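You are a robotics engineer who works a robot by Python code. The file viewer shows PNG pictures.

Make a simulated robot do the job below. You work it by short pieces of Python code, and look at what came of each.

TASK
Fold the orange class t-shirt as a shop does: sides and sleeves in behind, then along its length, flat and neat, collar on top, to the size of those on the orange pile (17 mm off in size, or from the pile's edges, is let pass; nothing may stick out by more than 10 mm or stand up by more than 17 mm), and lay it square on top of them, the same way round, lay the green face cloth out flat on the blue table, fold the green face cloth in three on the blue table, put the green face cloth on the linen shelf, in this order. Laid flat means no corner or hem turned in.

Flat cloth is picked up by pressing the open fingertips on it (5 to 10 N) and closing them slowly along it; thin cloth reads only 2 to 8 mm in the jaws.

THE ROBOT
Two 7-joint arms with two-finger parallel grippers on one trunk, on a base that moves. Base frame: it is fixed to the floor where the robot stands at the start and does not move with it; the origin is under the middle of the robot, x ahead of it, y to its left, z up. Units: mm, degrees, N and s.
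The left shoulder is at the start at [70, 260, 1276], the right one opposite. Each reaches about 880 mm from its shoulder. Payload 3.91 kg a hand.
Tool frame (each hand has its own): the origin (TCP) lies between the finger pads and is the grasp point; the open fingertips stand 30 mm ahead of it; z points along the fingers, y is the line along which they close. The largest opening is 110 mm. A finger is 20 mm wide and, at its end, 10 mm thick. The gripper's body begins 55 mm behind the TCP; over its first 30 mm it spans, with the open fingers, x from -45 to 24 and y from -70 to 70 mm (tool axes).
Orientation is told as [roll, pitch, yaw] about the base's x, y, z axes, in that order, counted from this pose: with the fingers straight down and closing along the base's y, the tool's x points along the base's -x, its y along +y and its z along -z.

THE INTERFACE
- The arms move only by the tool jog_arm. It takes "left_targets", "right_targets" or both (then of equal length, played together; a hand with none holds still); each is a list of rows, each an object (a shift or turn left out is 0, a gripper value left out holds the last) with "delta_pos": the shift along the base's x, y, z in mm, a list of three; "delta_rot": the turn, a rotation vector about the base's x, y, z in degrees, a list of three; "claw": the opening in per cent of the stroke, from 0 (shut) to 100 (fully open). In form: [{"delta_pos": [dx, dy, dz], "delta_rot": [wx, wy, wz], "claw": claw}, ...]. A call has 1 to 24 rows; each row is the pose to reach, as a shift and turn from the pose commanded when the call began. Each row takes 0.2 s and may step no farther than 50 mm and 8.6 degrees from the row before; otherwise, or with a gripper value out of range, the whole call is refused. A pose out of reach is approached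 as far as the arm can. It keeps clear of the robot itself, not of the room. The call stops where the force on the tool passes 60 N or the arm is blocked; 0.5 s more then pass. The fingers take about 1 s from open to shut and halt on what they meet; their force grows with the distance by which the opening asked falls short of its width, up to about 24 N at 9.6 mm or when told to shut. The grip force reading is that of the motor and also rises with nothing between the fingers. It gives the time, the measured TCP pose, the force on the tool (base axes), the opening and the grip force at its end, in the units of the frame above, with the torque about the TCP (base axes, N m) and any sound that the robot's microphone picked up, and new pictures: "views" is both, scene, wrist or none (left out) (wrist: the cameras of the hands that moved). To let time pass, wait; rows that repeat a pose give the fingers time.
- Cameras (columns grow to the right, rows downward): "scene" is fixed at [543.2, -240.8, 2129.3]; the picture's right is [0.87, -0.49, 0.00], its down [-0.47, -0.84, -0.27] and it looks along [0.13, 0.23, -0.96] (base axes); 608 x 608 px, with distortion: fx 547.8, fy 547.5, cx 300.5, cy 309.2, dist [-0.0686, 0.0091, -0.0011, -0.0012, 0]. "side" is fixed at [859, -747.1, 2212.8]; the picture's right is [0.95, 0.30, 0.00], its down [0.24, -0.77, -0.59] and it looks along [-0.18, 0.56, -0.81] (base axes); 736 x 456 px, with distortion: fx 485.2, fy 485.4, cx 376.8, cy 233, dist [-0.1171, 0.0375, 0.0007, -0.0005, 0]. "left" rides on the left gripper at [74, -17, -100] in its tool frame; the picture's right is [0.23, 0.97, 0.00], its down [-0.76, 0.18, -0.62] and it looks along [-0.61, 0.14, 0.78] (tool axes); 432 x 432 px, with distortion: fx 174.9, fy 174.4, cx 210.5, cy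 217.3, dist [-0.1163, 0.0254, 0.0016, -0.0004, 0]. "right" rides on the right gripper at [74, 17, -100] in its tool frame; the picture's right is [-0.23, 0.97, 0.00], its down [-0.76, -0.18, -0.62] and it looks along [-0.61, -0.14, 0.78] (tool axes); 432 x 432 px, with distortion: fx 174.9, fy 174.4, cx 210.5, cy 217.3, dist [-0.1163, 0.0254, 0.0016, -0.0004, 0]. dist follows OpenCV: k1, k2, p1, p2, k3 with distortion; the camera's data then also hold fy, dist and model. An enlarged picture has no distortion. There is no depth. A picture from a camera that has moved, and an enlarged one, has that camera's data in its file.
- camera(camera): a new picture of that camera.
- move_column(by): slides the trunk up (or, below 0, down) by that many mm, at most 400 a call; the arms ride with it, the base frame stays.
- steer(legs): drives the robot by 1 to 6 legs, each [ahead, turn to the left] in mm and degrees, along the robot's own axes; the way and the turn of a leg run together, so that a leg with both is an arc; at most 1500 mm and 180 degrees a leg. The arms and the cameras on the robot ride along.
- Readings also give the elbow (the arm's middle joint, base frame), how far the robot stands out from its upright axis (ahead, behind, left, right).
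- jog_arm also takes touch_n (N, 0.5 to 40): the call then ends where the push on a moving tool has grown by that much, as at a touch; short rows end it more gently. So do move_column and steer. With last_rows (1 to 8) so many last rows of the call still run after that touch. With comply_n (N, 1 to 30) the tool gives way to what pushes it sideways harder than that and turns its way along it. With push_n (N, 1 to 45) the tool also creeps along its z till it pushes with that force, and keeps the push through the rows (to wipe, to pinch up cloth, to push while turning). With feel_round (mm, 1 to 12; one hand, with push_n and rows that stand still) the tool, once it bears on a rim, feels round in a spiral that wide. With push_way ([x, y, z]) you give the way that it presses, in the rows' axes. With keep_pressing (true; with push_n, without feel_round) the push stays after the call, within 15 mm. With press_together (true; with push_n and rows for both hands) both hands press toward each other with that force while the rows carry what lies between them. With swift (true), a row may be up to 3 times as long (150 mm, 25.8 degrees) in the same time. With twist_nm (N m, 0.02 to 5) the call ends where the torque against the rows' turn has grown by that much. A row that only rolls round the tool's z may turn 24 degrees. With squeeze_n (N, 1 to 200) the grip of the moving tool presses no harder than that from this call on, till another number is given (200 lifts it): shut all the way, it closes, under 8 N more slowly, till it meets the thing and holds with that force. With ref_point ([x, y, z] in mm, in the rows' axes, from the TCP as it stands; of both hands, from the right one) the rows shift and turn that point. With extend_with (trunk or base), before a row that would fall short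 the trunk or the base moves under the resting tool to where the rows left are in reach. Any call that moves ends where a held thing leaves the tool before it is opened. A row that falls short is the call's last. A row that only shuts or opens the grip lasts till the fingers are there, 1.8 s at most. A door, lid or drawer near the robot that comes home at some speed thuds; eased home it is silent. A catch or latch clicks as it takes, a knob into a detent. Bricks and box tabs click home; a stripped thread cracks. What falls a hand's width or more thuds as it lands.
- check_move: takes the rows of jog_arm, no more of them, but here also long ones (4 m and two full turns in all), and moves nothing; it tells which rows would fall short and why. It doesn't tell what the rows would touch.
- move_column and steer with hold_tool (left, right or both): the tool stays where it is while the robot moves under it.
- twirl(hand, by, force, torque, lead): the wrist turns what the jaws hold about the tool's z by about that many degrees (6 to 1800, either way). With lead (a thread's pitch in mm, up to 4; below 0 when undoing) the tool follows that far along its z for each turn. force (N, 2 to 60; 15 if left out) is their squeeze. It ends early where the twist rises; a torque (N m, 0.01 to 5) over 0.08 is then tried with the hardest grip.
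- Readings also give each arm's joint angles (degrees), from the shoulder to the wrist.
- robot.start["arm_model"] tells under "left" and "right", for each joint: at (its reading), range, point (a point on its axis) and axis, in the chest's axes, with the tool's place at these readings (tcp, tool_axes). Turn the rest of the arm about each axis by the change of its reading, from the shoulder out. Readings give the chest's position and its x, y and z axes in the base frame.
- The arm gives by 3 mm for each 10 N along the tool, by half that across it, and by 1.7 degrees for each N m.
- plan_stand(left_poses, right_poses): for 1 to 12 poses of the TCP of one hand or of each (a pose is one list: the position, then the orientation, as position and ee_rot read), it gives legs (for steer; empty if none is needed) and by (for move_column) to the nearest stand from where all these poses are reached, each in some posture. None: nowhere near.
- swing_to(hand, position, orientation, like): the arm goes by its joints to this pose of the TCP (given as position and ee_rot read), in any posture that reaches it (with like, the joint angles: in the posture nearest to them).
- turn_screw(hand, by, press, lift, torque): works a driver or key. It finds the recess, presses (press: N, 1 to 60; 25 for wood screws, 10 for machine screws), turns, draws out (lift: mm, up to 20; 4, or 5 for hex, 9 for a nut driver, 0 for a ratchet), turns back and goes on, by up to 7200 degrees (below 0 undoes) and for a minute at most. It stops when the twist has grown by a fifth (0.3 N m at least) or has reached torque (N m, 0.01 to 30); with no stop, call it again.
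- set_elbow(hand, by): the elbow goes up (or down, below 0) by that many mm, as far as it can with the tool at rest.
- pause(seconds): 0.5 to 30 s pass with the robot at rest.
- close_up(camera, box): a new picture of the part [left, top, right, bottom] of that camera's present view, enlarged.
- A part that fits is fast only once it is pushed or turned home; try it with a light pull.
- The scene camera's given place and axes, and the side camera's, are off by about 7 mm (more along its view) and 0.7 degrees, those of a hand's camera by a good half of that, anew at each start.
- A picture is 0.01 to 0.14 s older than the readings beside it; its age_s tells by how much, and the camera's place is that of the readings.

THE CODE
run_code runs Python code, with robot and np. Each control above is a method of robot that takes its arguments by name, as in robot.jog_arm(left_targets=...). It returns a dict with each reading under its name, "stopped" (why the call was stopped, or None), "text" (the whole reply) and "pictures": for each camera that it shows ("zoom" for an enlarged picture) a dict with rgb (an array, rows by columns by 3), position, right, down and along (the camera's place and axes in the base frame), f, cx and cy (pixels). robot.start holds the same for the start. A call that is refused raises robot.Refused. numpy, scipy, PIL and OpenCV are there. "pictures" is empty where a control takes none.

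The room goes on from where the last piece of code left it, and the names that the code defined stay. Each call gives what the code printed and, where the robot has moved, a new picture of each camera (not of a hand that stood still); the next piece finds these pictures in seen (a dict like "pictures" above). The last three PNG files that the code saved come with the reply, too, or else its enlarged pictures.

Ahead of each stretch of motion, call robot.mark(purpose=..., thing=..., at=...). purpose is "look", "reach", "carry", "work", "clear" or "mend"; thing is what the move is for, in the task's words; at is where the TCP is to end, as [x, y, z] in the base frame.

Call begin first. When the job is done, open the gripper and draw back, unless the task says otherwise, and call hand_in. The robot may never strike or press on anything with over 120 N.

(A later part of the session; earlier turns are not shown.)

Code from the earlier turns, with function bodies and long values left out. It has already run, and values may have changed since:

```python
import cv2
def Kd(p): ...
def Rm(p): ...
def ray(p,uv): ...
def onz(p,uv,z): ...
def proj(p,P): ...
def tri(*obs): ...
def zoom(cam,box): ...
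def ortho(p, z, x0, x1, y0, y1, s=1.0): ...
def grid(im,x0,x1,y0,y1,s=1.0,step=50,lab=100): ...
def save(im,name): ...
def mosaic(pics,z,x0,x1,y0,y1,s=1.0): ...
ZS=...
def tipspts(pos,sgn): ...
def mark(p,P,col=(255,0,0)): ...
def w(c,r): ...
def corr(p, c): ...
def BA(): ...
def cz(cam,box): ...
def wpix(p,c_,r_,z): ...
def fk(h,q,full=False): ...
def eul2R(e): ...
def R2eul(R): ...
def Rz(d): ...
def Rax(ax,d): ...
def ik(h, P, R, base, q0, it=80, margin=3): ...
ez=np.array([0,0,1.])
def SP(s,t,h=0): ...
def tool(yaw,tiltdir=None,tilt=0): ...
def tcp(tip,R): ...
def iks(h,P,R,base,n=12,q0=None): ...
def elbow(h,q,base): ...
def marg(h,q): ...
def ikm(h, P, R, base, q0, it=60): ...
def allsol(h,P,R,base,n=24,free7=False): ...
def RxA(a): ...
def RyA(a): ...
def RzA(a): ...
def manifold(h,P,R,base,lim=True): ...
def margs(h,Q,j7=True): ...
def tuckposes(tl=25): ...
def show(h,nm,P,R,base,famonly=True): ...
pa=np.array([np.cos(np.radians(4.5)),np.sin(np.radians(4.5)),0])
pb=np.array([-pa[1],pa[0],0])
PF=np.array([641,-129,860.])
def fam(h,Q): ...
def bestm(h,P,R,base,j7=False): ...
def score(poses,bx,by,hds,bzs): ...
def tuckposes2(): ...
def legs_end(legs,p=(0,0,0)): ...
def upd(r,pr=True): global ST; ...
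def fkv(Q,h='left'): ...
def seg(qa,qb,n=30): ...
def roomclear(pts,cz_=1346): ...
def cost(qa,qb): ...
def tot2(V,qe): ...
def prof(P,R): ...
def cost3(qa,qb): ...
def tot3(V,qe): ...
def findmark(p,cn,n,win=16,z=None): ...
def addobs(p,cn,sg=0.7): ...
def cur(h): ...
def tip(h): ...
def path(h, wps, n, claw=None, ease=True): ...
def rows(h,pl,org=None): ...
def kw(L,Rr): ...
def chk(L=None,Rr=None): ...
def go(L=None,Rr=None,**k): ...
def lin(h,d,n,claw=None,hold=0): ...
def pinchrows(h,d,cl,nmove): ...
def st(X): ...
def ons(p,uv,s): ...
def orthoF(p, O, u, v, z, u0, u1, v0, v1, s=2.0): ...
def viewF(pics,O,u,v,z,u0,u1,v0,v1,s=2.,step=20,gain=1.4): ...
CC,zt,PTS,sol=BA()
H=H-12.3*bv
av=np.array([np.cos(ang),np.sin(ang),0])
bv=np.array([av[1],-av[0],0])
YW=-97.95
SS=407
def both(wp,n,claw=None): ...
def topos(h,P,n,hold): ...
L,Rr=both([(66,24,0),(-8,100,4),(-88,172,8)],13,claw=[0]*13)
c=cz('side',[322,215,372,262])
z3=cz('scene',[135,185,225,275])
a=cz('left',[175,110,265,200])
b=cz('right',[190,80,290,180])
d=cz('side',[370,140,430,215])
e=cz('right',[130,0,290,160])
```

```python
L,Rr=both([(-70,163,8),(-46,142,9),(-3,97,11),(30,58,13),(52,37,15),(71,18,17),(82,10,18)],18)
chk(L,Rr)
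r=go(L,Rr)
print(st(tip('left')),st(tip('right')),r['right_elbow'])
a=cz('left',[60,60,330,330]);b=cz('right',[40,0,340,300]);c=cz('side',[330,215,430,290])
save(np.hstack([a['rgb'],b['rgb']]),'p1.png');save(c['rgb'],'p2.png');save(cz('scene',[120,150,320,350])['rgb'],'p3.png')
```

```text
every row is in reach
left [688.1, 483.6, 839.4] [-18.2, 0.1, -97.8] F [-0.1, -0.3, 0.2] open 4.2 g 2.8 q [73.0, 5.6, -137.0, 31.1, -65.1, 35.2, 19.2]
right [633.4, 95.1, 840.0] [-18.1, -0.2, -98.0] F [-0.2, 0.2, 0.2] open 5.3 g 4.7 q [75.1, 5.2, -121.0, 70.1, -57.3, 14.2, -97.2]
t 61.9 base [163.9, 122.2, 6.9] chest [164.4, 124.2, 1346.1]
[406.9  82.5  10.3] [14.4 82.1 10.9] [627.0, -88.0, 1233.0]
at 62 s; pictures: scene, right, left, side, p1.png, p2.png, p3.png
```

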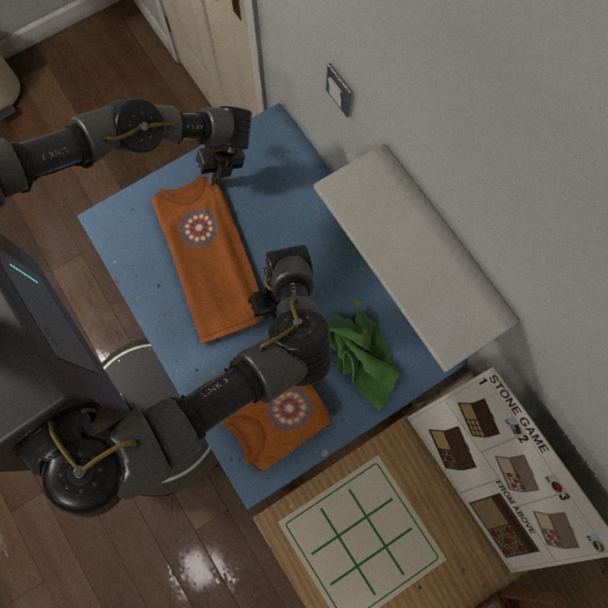

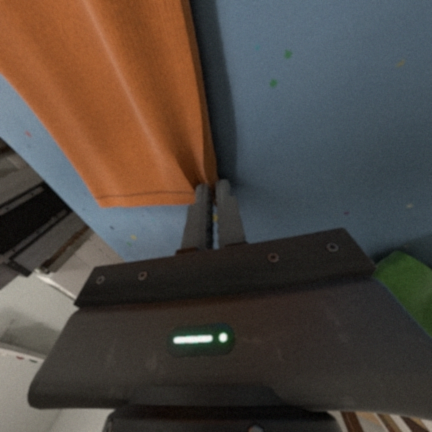

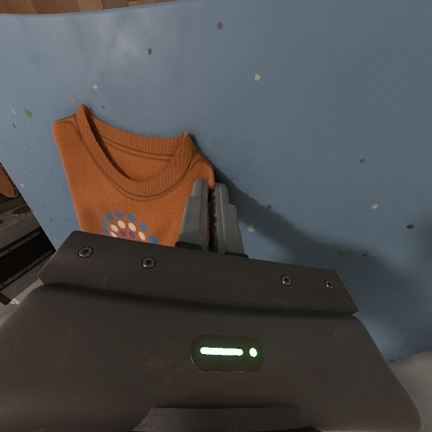

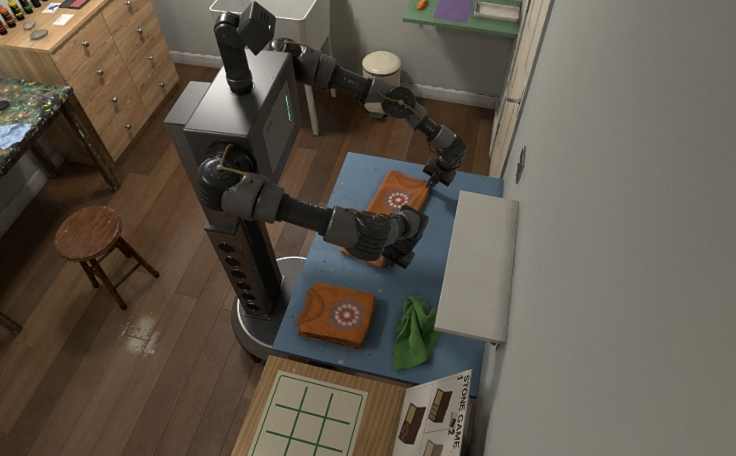

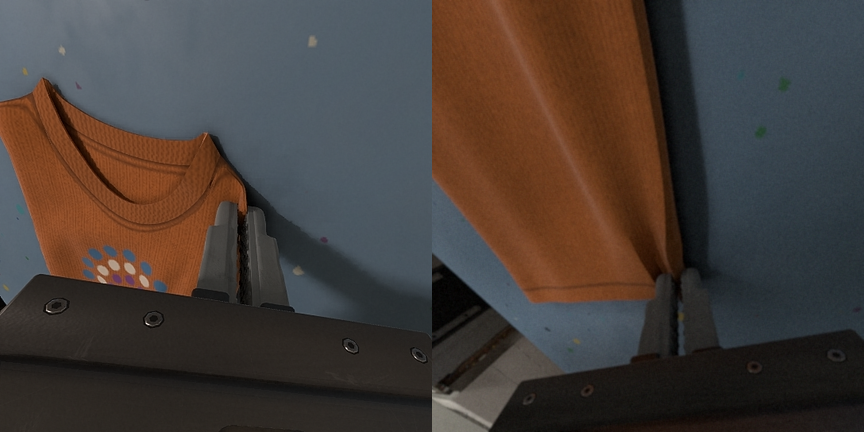

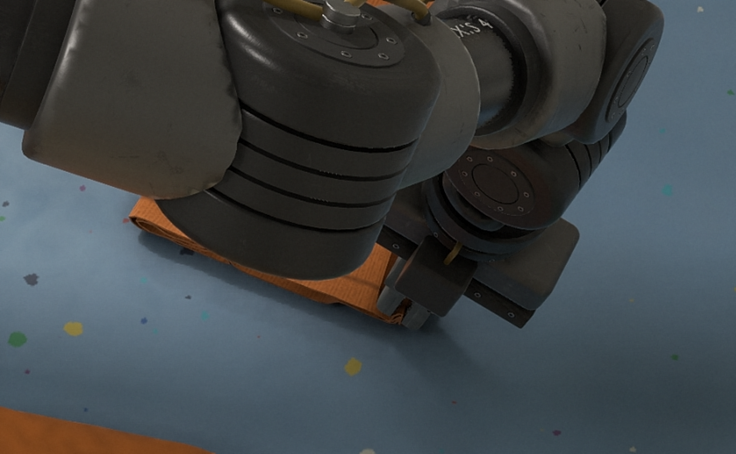

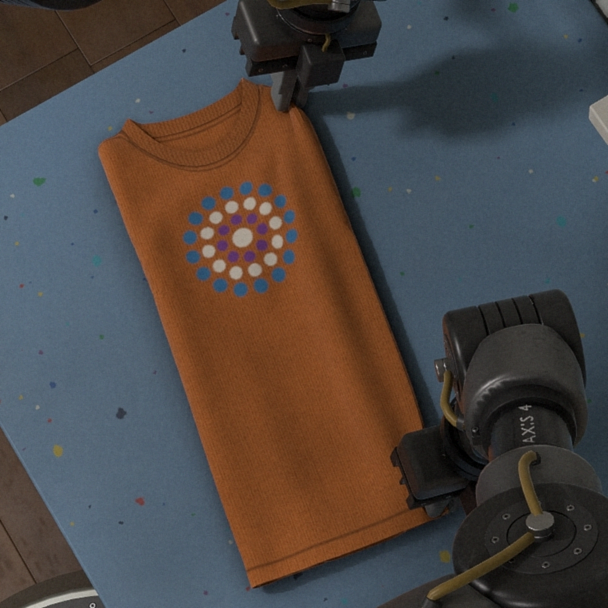

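```python
robot.mark(purpose='clear',thing='orange class t-shirt',at=tcp(SP(SS,100,110),tool(YW)).tolist())
L,Rr=both([(92,14,16)],3,claw=[11,18,25])
chk(L,Rr);r=go(L,Rr)
L,Rr=both([(103,52,12),(95,115,3)],6,claw=[25,25,30,37,45,45])
chk(L,Rr);r=go(L,Rr)
im1=viewF([cz('scene',[120,150,320,350])],H,av,bv,813,-30,470,-130,130)
a=cz('left',[40,60,280,300]);b=cz('right',[20,0,280,260]);c=cz('side',[330,160,460,290])
save(np.hstack([a['rgb'],b['rgb']]),'p1.png');save(c['rgb'],'p2.png');save(im1,'p3.png')
```

```text
every row is in reach
left [696.5, 482.8, 843.5] [-15.8, -0.2, -98.1] F [0.0, -0.1, 0.1] open 27.2 g 0.1 q [74.1, 7.5, -133.2, 34.1, -64.4, 31.0, 19.4]
right [641.9, 93.2, 843.1] [-16.1, 0.2, -98.0] F [-0.4, 0.0, 0.0] open 27.7 g 0.1 q [75.8, 5.8, -121.0, 71.0, -56.8, 12.5, -97.0]
t 63.0 base [163.9, 122.2, 6.9] chest [164.5, 124.3, 1346.1]
every row is in reach
left [692.4, 482.9, 945.3] [-2.8, 0.2, -98.2] F [0.3, -0.2, 0.2] open 49.0 g 0.1 q [87.2, 28.6, -115.7, 77.3, -65.5, 4.8, 34.6]
right [638.9, 94.3, 945.6] [-2.7, -0.3, -97.8] F [0.3, 0.3, -0.5] open 49.8 g 0.0 q [88.2, 9.6, -116.9, 96.6, -62.9, -2.1, -78.7]
t 64.9 base [163.9, 122.2, 6.9] chest [164.5, 124.3, 1346.0]
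at 65 s; pictures: scene, right, left, side, p1.png, p2.png, p3.png
```

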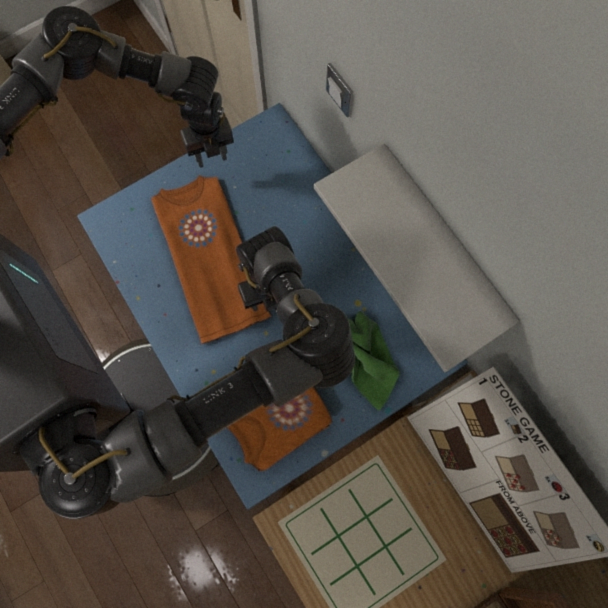

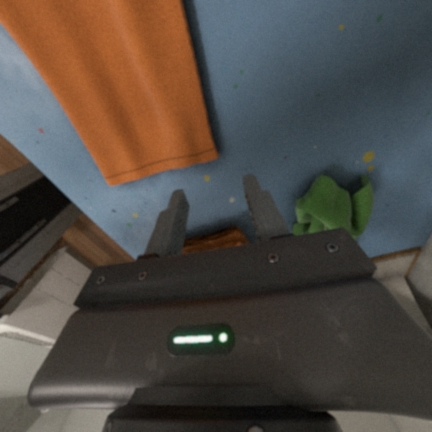

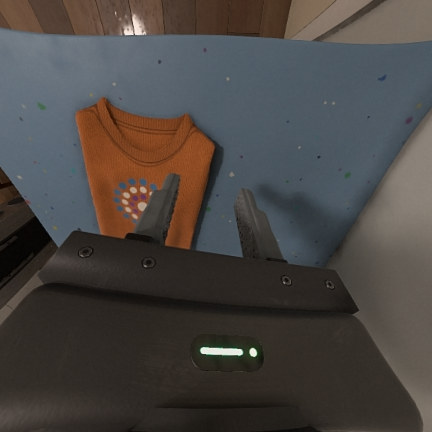

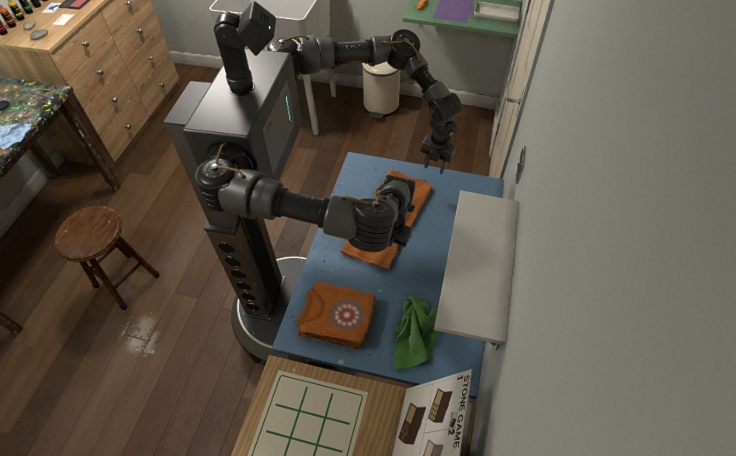

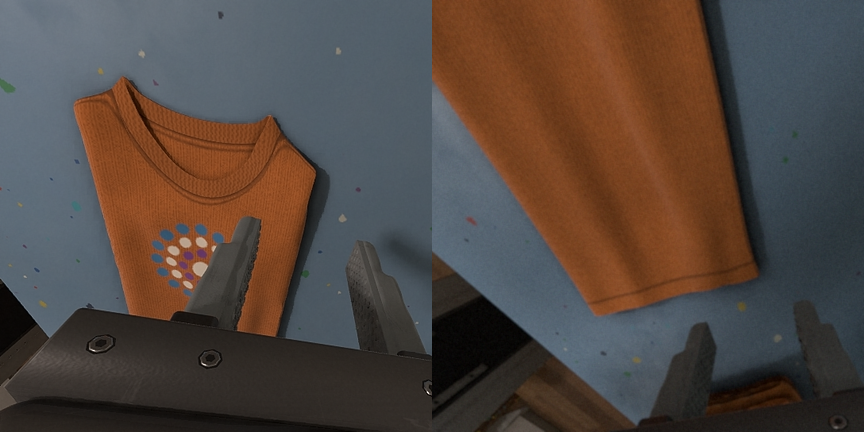

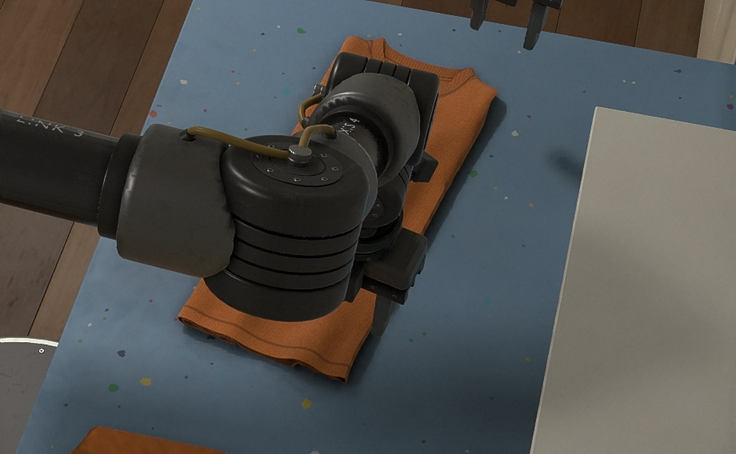

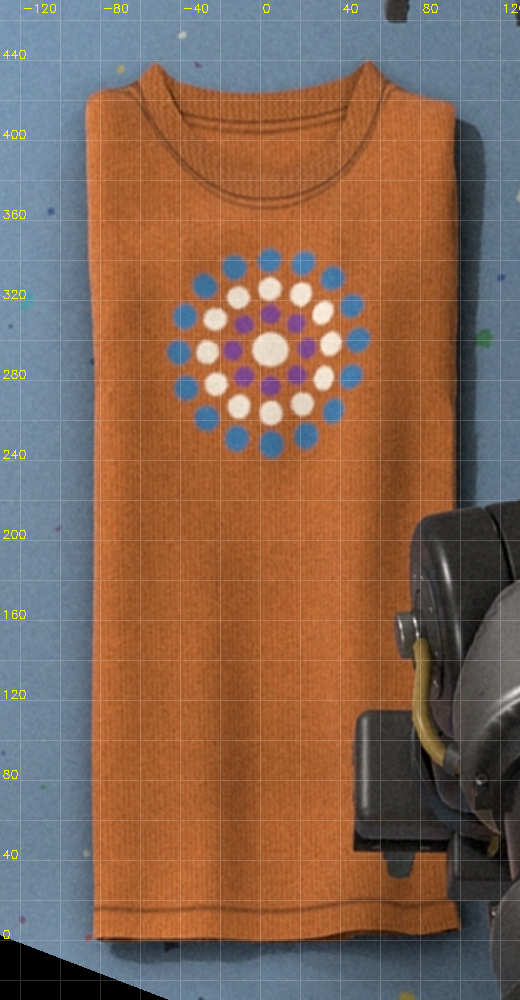

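```python
c=cz('side',[338,238,398,275]);save(np.clip(c['rgb']*1.5,0,255).astype(np.uint8),'p1.png')
S1=cz('scene',[140,170,300,350]);Rr1=cz('right',[0,0,260,260]);L1=cz('left',[60,90,240,270]);D1=cz('side',[380,160,450,230])
def T2(s,t,z,p,p2,uv2):
    return tri((p,proj(p,H+s*av+t*bv+z*ez)[0]),(p2,uv2))
save(np.hstack([viewF([p],H,av,bv,813,-30,470,-130,130) for p in (S1,Rr1,L1)]),'p2.png')
```

```text
at 65 s; pictures: p1.png, p2.png
```

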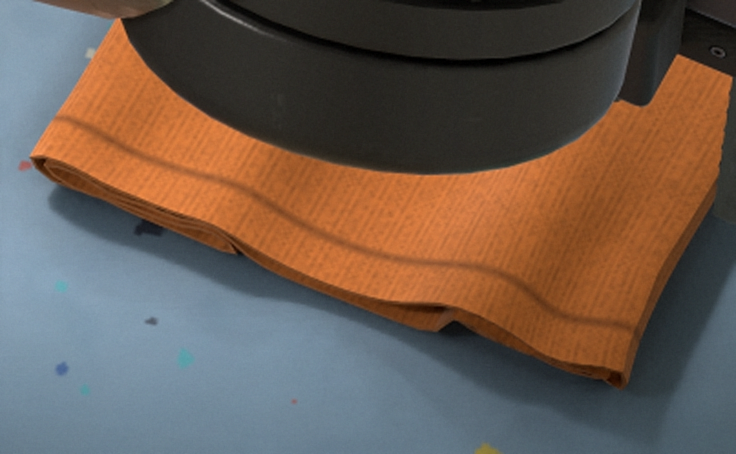

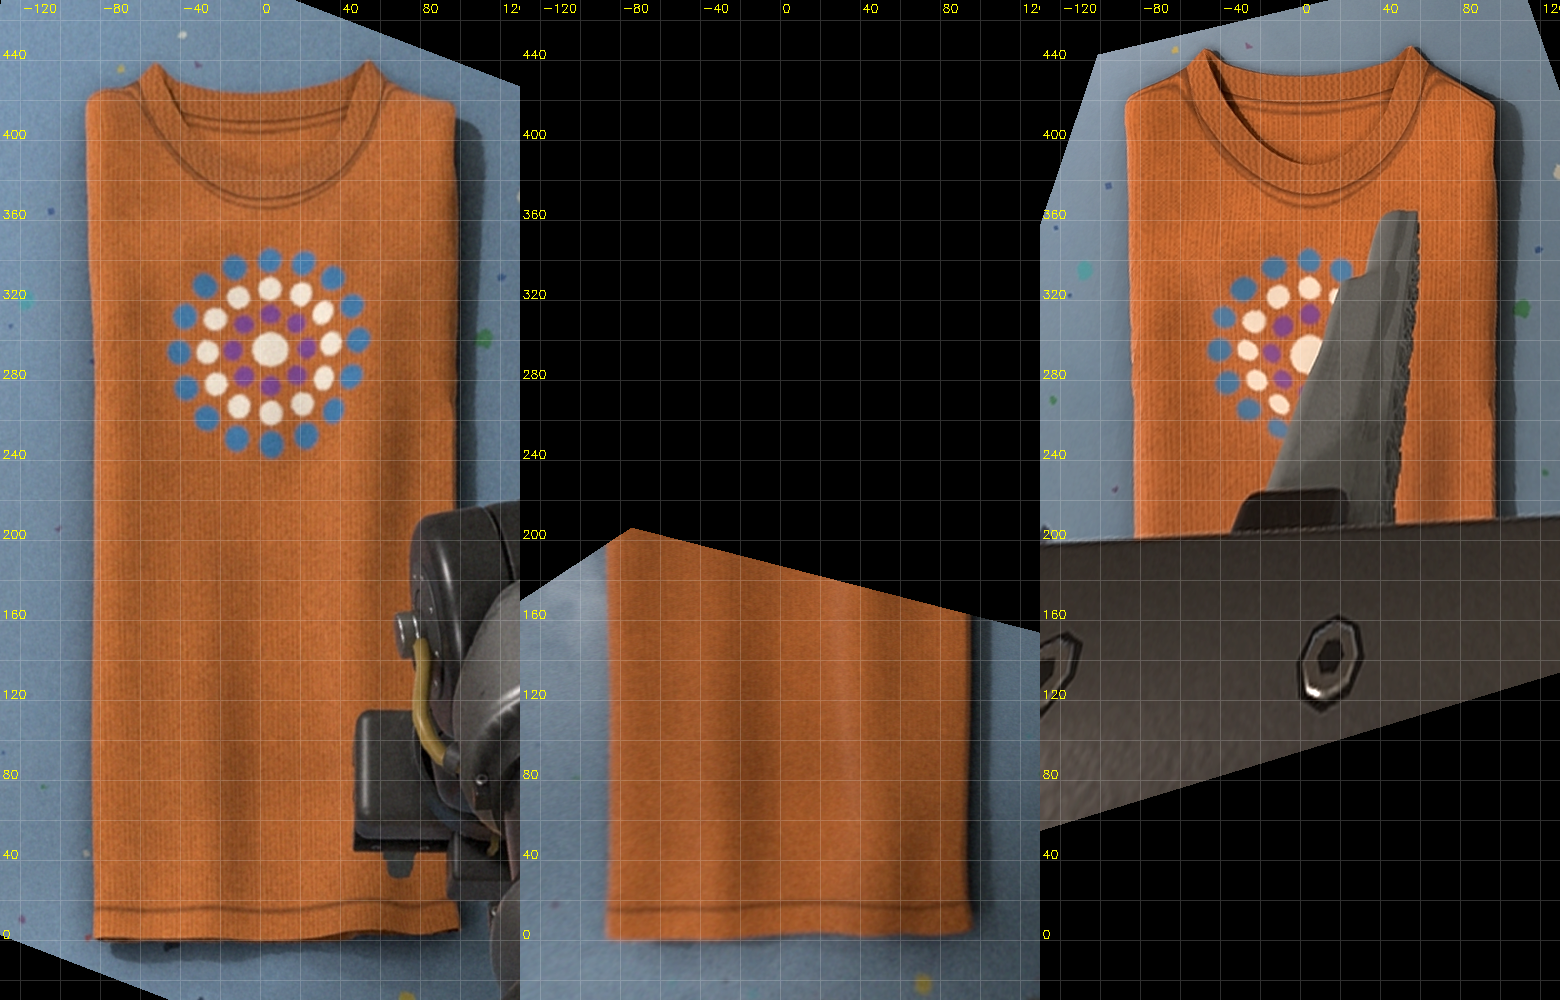

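```python
print(ons(c,(480,265),19),ons(c,(230,185),16),ons(c,(360,250),16))
Bp=(380,700,-280,20)
pz=corr(ZS[4],CC['scene'])
pile_c=np.array([531,-135,0.])
save(viewF([pz],pile_c,pa,-pb,857,-140,140,-120,120,s=3,step=10),'p1.png')
SA=209;TC=7;HW=68
def pair(C,hd,tilt=0,vt=0,hw=HW):
    # C: midpoint of fingertips; hd: heading of the line from right hand to left hand; tilt toward the hem side
    u=np.array([np.cos(np.radians(hd)),np.sin(np.radians(hd)),0]);fwd=np.array([u[1],-u[0],0]);out={}
    for h,sg in (('left',1),('right',-1)):
        R=tool(hd+180,sg*u,vt)
        if tilt:R=Rax(np.cross(ez,fwd),tilt)@R
        out[h]=(tcp(np.array(C)+sg*hw*u,R),R)
    return out
def pm(pp,base): return [int(bestm(h,*pp[h],base,True)[0]) for h in('left','right')]
for hd in (15,20,25,30):
    for bz in (1280,1346):
        base=(164,123,hd,bz);print('F1',base,pm(pair(SP(SA,TC,5),-7.95,0,6),base),pm(pair(SP(SA,TC,130),-7.95,0,6),base),pm(pair(SP(SA,TC,250),-7.95,0,6),base))
for hd in (-15,-20,-25,-30,-35):
    for bz in (1200,1270,1346):
        base=(164,123,hd,bz);print('pile',base,[pm(pair(PF+dx*pa+dz*ez,94.5,tl,6),base) for dx,dz,tl in ((-250,165,10),(-170,150,15),(-85,90,20),(-20,25,25))])
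```

```text
[19.  49.8 18.8] [ 16.  -26.9  13.3] [16.  13.9  6.7]
F1 (164, 123, 15, 1280) [19, 5] [20, 4] [21, 6]
F1 (164, 123, 15, 1346) [17, 11] [20, 4] [21, 5]
F1 (164, 123, 20, 1280) [12, 9] [14, 8] [15, 10]
F1 (164, 123, 20, 1346) [9, 14] [13, 8] [15, 9]
F1 (164, 123, 25, 1280) [4, 11] [8, 12] [9, 14]
F1 (164, 123, 25, 1346) [3, 13] [7, 12] [9, 13]
F1 (164, 123, 30, 1280) [-1, 15] [0, 16] [1, 17]
F1 (164, 123, 30, 1346) [-1, 17] [-1, 15] [1, 16]
pile (164, 123, -15, 1200) [[7, 0], [16, 20], [20, 15], [18, 11]]
pile (164, 123, -15, 1270) [[5, 0], [14, 16], [19, 19], [16, 12]]
pile (164, 123, -15, 1346) [[4, 4], [14, 19], [18, 20], [12, 11]]
pile (164, 123, -20, 1200) [[11, 5], [21, 15], [26, 17], [25, 8]]
pile (164, 123, -20, 1270) [[9, 5], [19, 16], [25, 18], [24, 7]]
pile (164, 123, -20, 1346) [[8, 8], [19, 21], [24, 18], [21, -1]]
pile (164, 123, -25, 1200) [[8, -1], [23, 21], [31, 17], [31, -1]]
pile (164, 123, -25, 1270) [[9, 3], [24, 21], [31, 17], [29, -1]]
pile (164, 123, -25, 1346) [[11, 13], [23, 22], [30, 17], [29, -1]]
pile (164, 123, -30, 1200) [[3, 15], [19, 21], [31, 16], [31, -1]]
pile (164, 123, -30, 1270) [[5, 15], [22, 21], [31, 16], [31, -1]]
pile (164, 123, -30, 1346) [[9, 18], [26, 22], [30, 15], [32, -1]]
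pile (164, 123, -35, 1200) [[-1, 17], [15, 22], [29, 10], [31, -1]]
pile (164, 123, -35, 1270) [[-1, 20], [18, 21], [32, 10], [31, -1]]
pile (164, 123, -35, 1346) [[4, 23], [23, 21], [30, 8], [32, -1]]
at 65 s; pictures: p1.png
```

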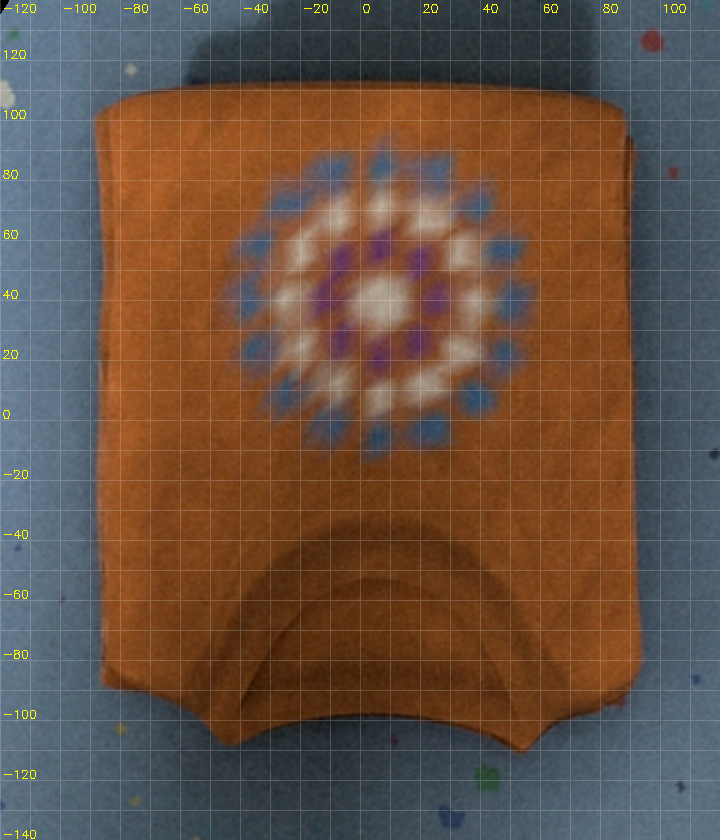

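```python
pile_c=np.array([532.7,-136.9,0.])
robot.mark(purpose='reach',thing='orange class t-shirt, middle line',at=pair(SP(SA,TC,5),-7.95)['left'][0].tolist())
r=upd(robot.steer(legs=[[0,13]]))
def mk(vt,hw=HW,h1=100,h2=32):
    A=pair(SP(SA,TC,h1),-7.95,0,vt,hw+4);B_=pair(SP(SA,TC,h2),-7.95,0,vt,hw)
    L=path('left',[A['left'],B_['left']],15,claw=[50]*15);Rr=path('right',[A['right'],B_['right']],15,claw=[50]*15)
    return L,Rr
for vt in (0,4,8):
    L,Rr=mk(vt,h2=5);print(vt);chk(L,Rr)
```

```text
left [598.3, 591.6, 945.8] [-3.0, 0.3, -84.9] F [0.2, -0.2, 0.4] open 49.0 g 0.2 q [87.2, 28.5, -115.6, 77.2, -65.7, 4.9, 34.8]
right [634.4, 200.4, 944.9] [-2.8, -0.2, -84.8] F [0.4, -0.6, 0.0] open 49.8 g 0.1 q [88.1, 9.7, -116.9, 96.6, -62.9, -2.1, -78.9]
t 66.2 base [165.1, 124.9, 20.0] chest [165.5, 122.7, 1346.0]
0
left hand would fall short: row 11 (row 11: the arm would meet the other arm; short by 4.0 mm and 4.0 degrees; the last pose is in reach with the trunk moved by -400.0 mm; with extend_with the robot looks for a place from which the rows are in reach)
4
every row is in reach
8
every row is in reach
at 66 s; pictures: scene, right, left, side
```

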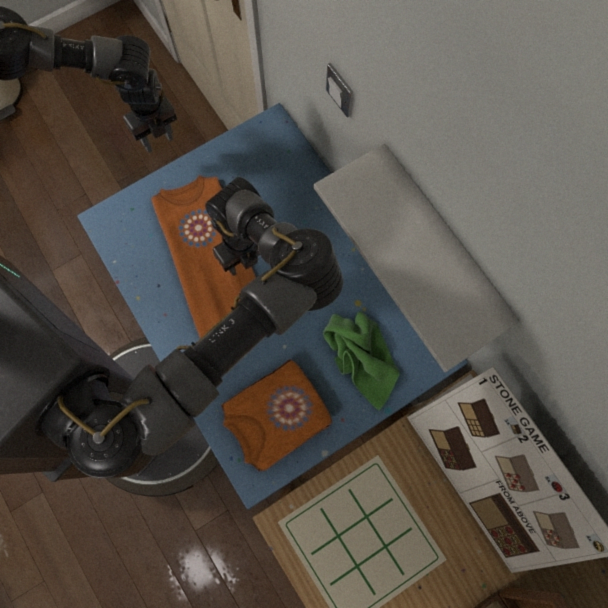

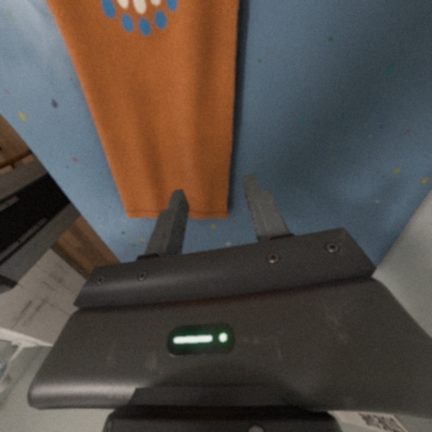

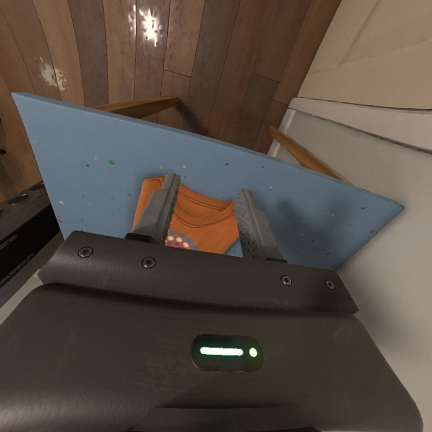

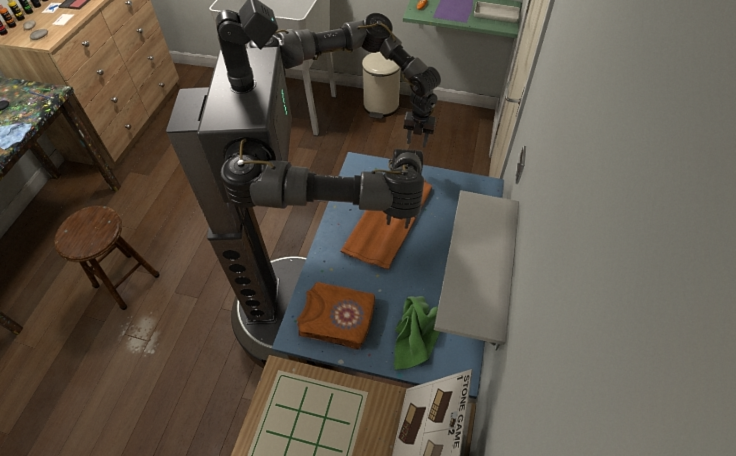

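```python
bc=np.array([165.5,122.7,0])
def virt(pp,dh): return {h:(bc+Rz(dh)@(pp[h][0]-bc),Rz(dh)@pp[h][1]) for h in pp}
def chkseq(seq,claw=None):
    L=[(p_['left'][0],p_['left'][1],claw) for p_ in seq];Rr=[(p_['right'][0],p_['right'][1],claw) for p_ in seq]
    return chk(L,Rr)
def PP(u,v,h): return pile_c+u*pa-v*pb+ez*(857+h)
for vt in (5,9):
  for hdP in (-19,-24):
    dh=20-hdP
    seq=[pair(SP(SA,TC,100),-7.95,0,vt,72),pair(SP(SA,TC,5),-7.95,0,vt),pair(SP(SA,TC,285),-7.95,0,vt)]
    c0=bc+Rz(-dh)@(SP(SA,TC,285)-bc);c1=PP(-140,0,215)
    for k in range(1,8):
        f=k/7;seq.append(virt(pair(c0+(c1-c0)*f**1.6,-7.95-dh+f*(94.5+7.95+dh),10*f,vt),dh))
    for u,h,tl in ((-140,160,12),(-60,150,15),(30,90,20),(90,25,25)):
        seq.append(virt(pair(PP(u,0,h),94.5,tl,vt),dh))
    print(vt,hdP);chkseq(seq,10)
```

```text
5 -19
every row is in reach
5 -24
right hand would fall short: row 14 (row 14: joint 3 at its end (1 is at the shoulder); short by 22.0 mm and 1.0 degrees; another posture of the arm reaches the last pose; with extend_with the robot looks for a place from which the rows are in reach)
9 -19
every row is in reach
9 -24
right hand would fall short: row 14 (row 14: joint 3 at its end (1 is at the shoulder); short by 23.0 mm and 1.0 degrees; another posture of the arm reaches the last pose; with extend_with the robot looks for a place from which the rows are in reach)
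at 66 s; pictures: scene, side
```

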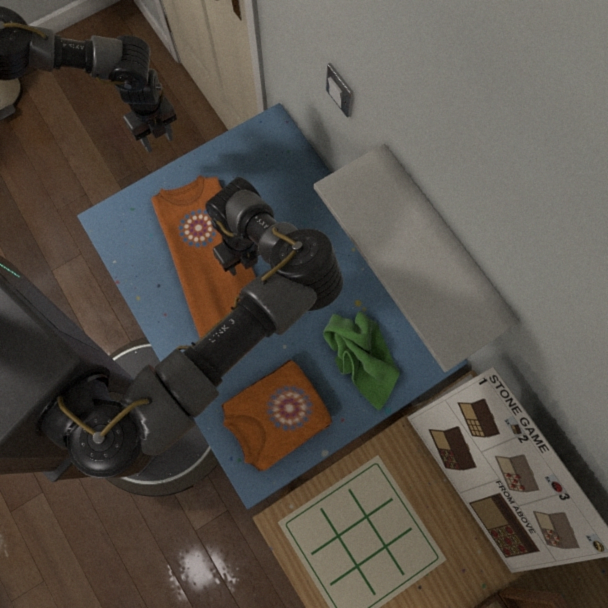

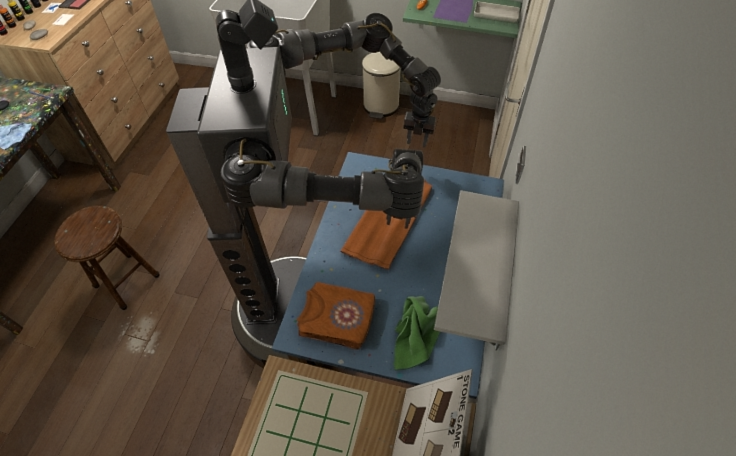

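```python
VT=5
L,Rr=mk(VT,h2=20)
chk(L,Rr)
r=go(L,Rr)
B_=pair(SP(SA,TC,12),-7.95,0,VT)
r=go(topos('left',B_['left'][0],2,4),topos('right',B_['right'][0],2,4),push_n=8)
print(st(tip('left')),st(tip('right')))
a=cz('left',[90,60,330,300]);b=cz('right',[90,60,330,300])
save(np.hstack([a['rgb'],b['rgb']]),'p1.png');save(cz('side',[330,160,460,290])['rgb'],'p2.png');save(cz('scene',[120,150,320,350])['rgb'],'p3.png')
```

```text
every row is in reach
Traceback (most recent call last):
  File "code49", line 5, in <module>
    r=go(L,Rr)
  File "code27", line 36, in go
    def go(L=None,Rr=None,**k): return upd(robot.jog_arm(**kw(L,Rr),**k))
                                           ~~~~~~~~~~~~~^^^^^^^^^^^^^^^^
Refused: row 3 steps farther than a row can; nothing moved
at 66 s; pictures: scene, side
```

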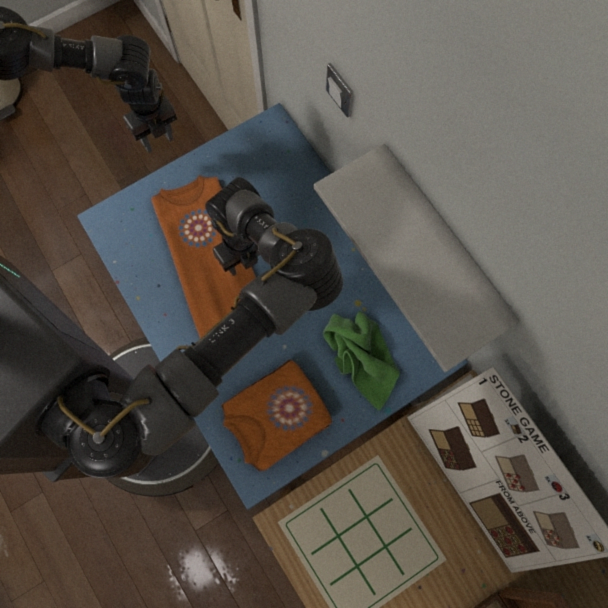

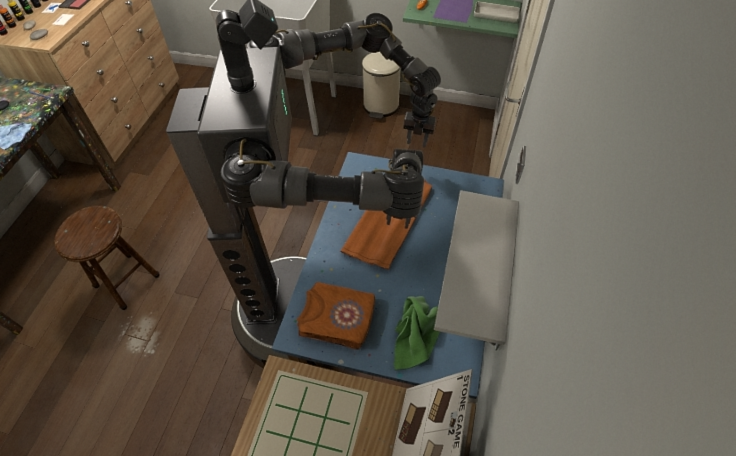

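```python
A=pair(SP(SA,TC,90),-7.95,0,VT,HW+4);B_=pair(SP(SA,TC,20),-7.95,0,VT)
L=path('left',[A['left'],B_['left']],18,claw=[50]*18);Rr=path('right',[A['right'],B_['right']],18,claw=[50]*18)
chk(L,Rr)
r=go(L,Rr)
B_=pair(SP(SA,TC,12),-7.95,0,VT)
r=go(topos('left',B_['left'][0],2,4),topos('right',B_['right'][0],2,4),push_n=8)
print(st(tip('left')),st(tip('right')))
a=cz('left',[90,60,330,300]);b=cz('right',[90,60,330,300])
save(np.hstack([a['rgb'],b['rgb']]),'p1.png');save(cz('side',[330,160,460,290])['rgb'],'p2.png');save(cz('scene',[120,150,320,350])['rgb'],'p3.png')
```

```text
every row is in reach
left [645.9, 290.7, 850.2] [0.2, -5.1, 172.0] F [0.2, -0.2, 0.3] open 55.2 g 0.0 q [76.0, -13.7, -125.7, 53.0, -59.4, 10.8, -45.4]
right [506.2, 310.2, 850.5] [0.1, 4.8, 172.2] F [0.4, 0.0, -0.2] open 54.9 g 0.0 q [70.5, -14.0, -116.0, 80.1, -69.0, -19.1, 34.1]
t 70.3 base [165.1, 124.9, 20.0] chest [164.3, 123.9, 1346.8]
left [645.5, 289.1, 834.6] [0.2, -4.9, 172.0] F [-0.4, 1.3, 8.9] open 54.9 g 0.0 q [73.8, -15.0, -127.3, 49.0, -58.2, 11.6, -46.9]
right [506.6, 308.9, 835.0] [0.0, 4.8, 172.2] F [-0.2, -0.3, 7.5] open 54.9 g 0.2 q [68.8, -14.0, -117.2, 77.6, -67.1, -19.6, 31.8]
t 72.0 base [165.1, 124.8, 20.0] chest [162.9, 123.5, 1346.9]
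[208.2  74.1   4.1] [208.7 -61.2   4.5]
at 72 s; pictures: scene, right, left, side, p1.png, p2.png, p3.png
```

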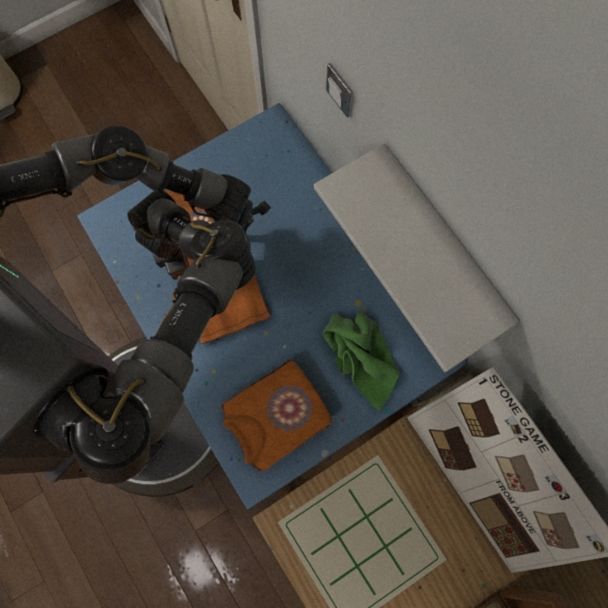

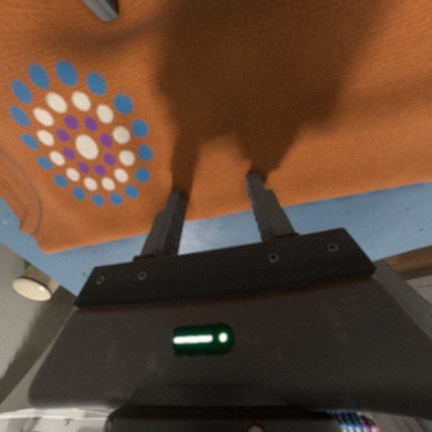

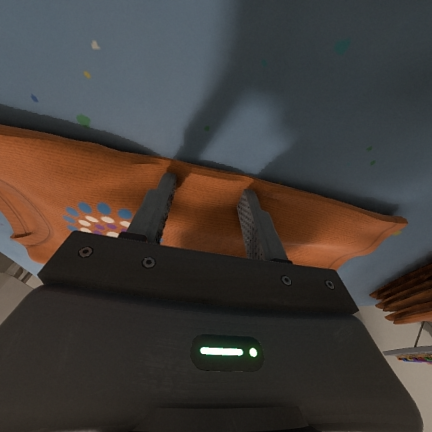

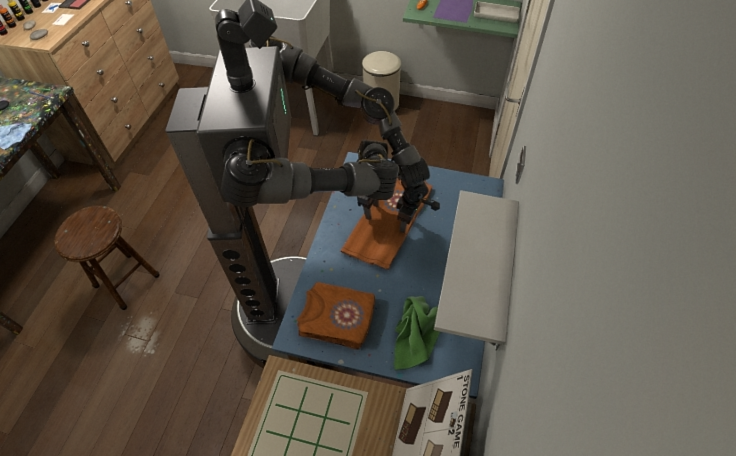

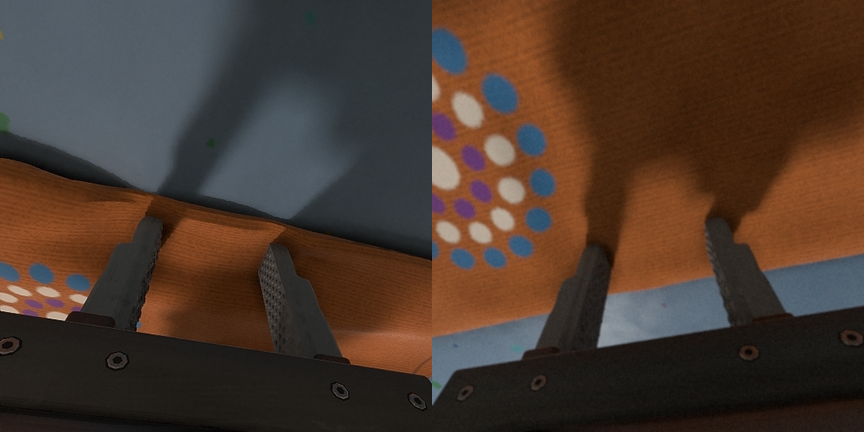

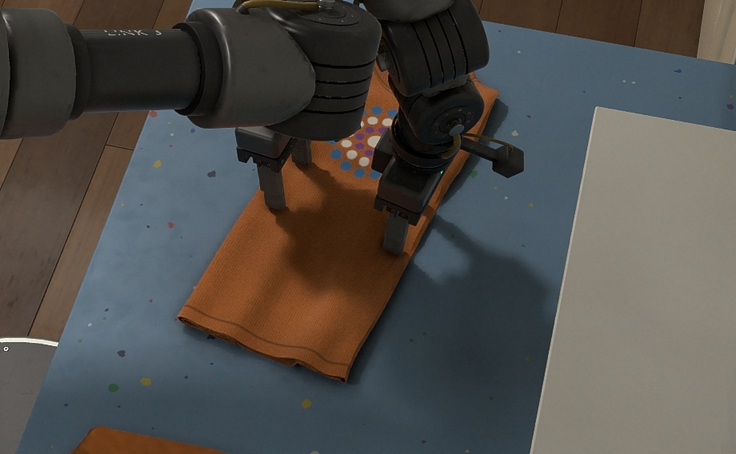

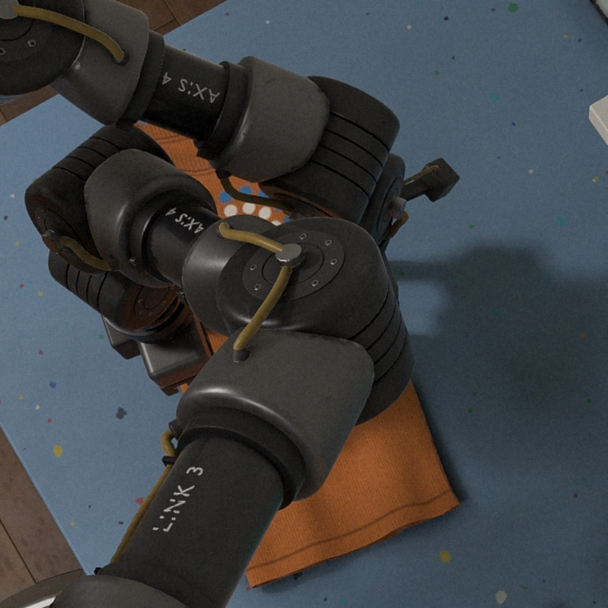

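```python
robot.mark(purpose='work',thing='orange class t-shirt, fold along its length',at=pair(SP(SA,TC,285),-7.95)['left'][0].tolist())
cl=list(np.linspace(50,0,12)[1:])+[0]
r=go(pinchrows('left',[0,0,0],cl,8),pinchrows('right',[0,0,0],cl,8),push_n=8)
print(st(tip('left')),st(tip('right')))
a=cz('left',[120,90,300,270]);b=cz('right',[120,90,300,270])
save(np.hstack([a['rgb'],b['rgb']]),'p1.png');save(cz('side',[350,185,440,260])['rgb'],'p2.png')
```

```text
left [645.3, 288.7, 834.7] [0.0, -4.8, 172.0] F [-0.2, -0.9, 8.1] open 7.3 g 21.7 q [73.8, -14.9, -127.2, 49.4, -58.2, 11.1, -46.7]
right [506.9, 308.9, 835.0] [-0.1, 4.9, 172.2] F [0.6, -0.8, 8.1] open 8.7 g 9.3 q [68.7, -14.0, -117.1, 77.6, -67.1, -19.7, 31.9]
t 79.7 base [165.1, 124.9, 20.0] chest [163.1, 123.2, 1346.8]
[207.9  74.    4.2] [208.8 -60.8   4.5]
at 80 s; pictures: scene, right, left, side, p1.png, p2.png
```

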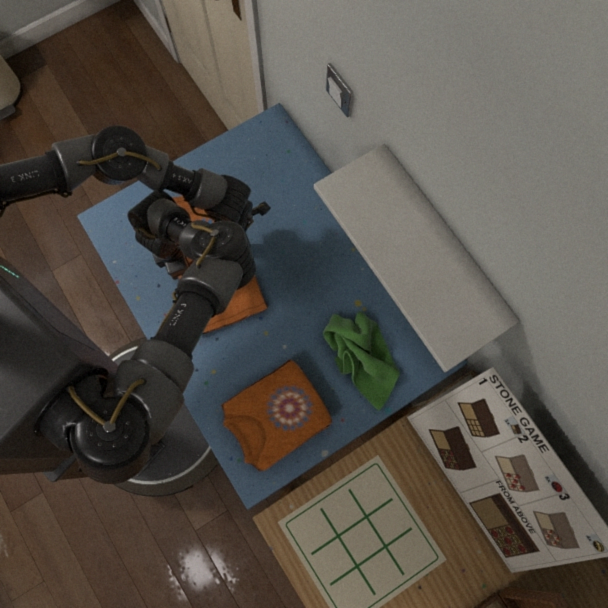

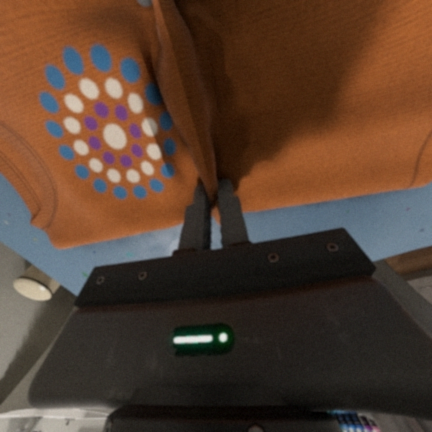

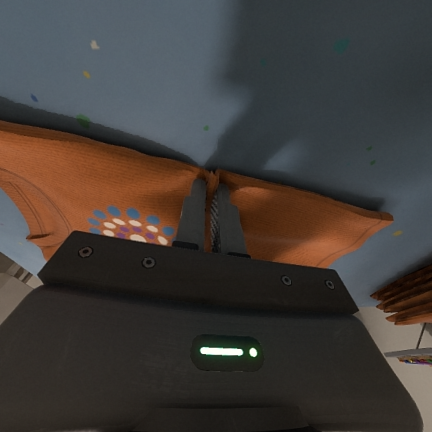

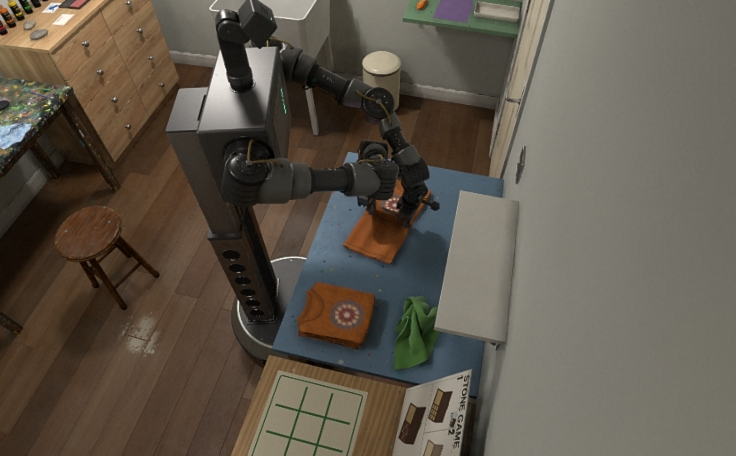

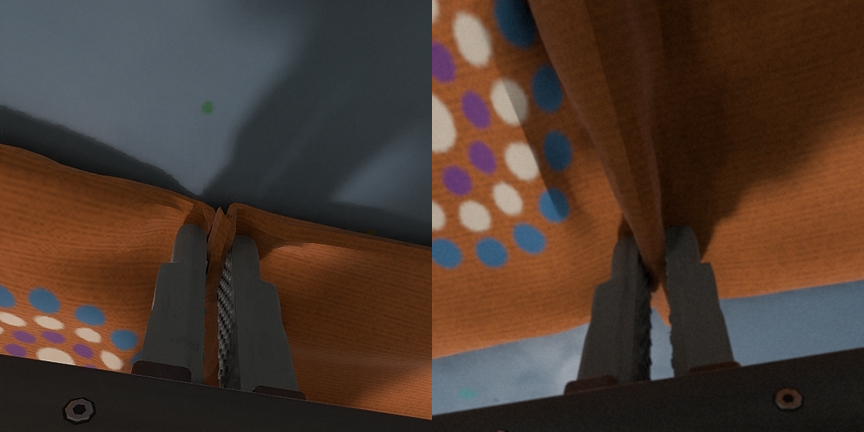

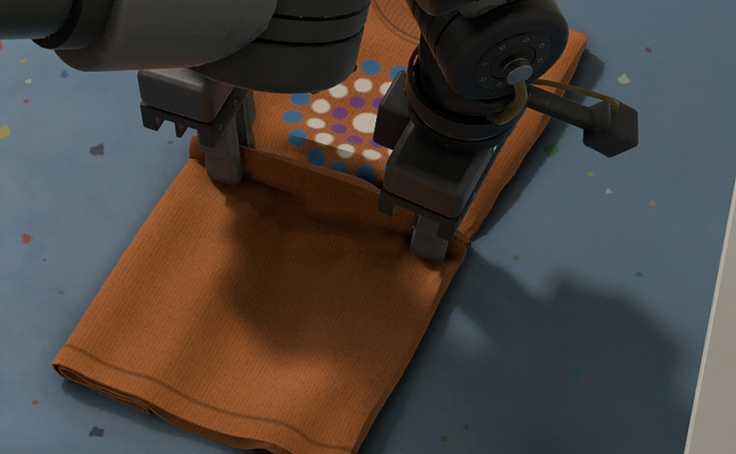

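```python
def pairpath(fn,n,claw=None,ease=True):
    v=np.minimum(1,np.minimum(np.arange(n)+1,n-np.arange(n))/2.5) if ease else np.ones(n);t=np.cumsum(v)/v.sum()
    seq=[fn(x) for x in t]
    return [[(p_[h][0],p_[h][1],claw) for p_ in seq] for h in('left','right')]
TC=6.6;SA=208.4;HW=67.7
L,Rr=pairpath(lambda f:pair(SP(SA,TC,5+f*125),-7.95,0,VT,HW),8,0)
chk(L,Rr);r=go(L,Rr)
a=cz('left',[60,60,360,300]);b=cz('right',[60,40,360,300])
save(np.hstack([a['rgb'],b['rgb']]),'p1.png');save(cz('side',[330,160,460,270])['rgb'],'p2.png')
```

```text
every row is in reach
left [646.5, 290.2, 958.0] [-0.1, -5.3, 172.0] F [0.3, -0.3, -0.1] open 7.0 g 21.3 q [87.4, -8.6, -115.3, 69.0, -69.2, 10.3, -39.1]
right [507.0, 308.3, 957.4] [0.0, 4.7, 172.1] F [0.4, 0.0, -0.3] open 8.4 g 9.4 q [86.0, -13.8, -112.3, 96.2, -72.7, -9.3, 48.1]
t 81.8 base [165.1, 124.8, 20.0] chest [164.7, 124.2, 1346.0]
at 82 s; pictures: scene, right, left, side, p1.png, p2.png
```

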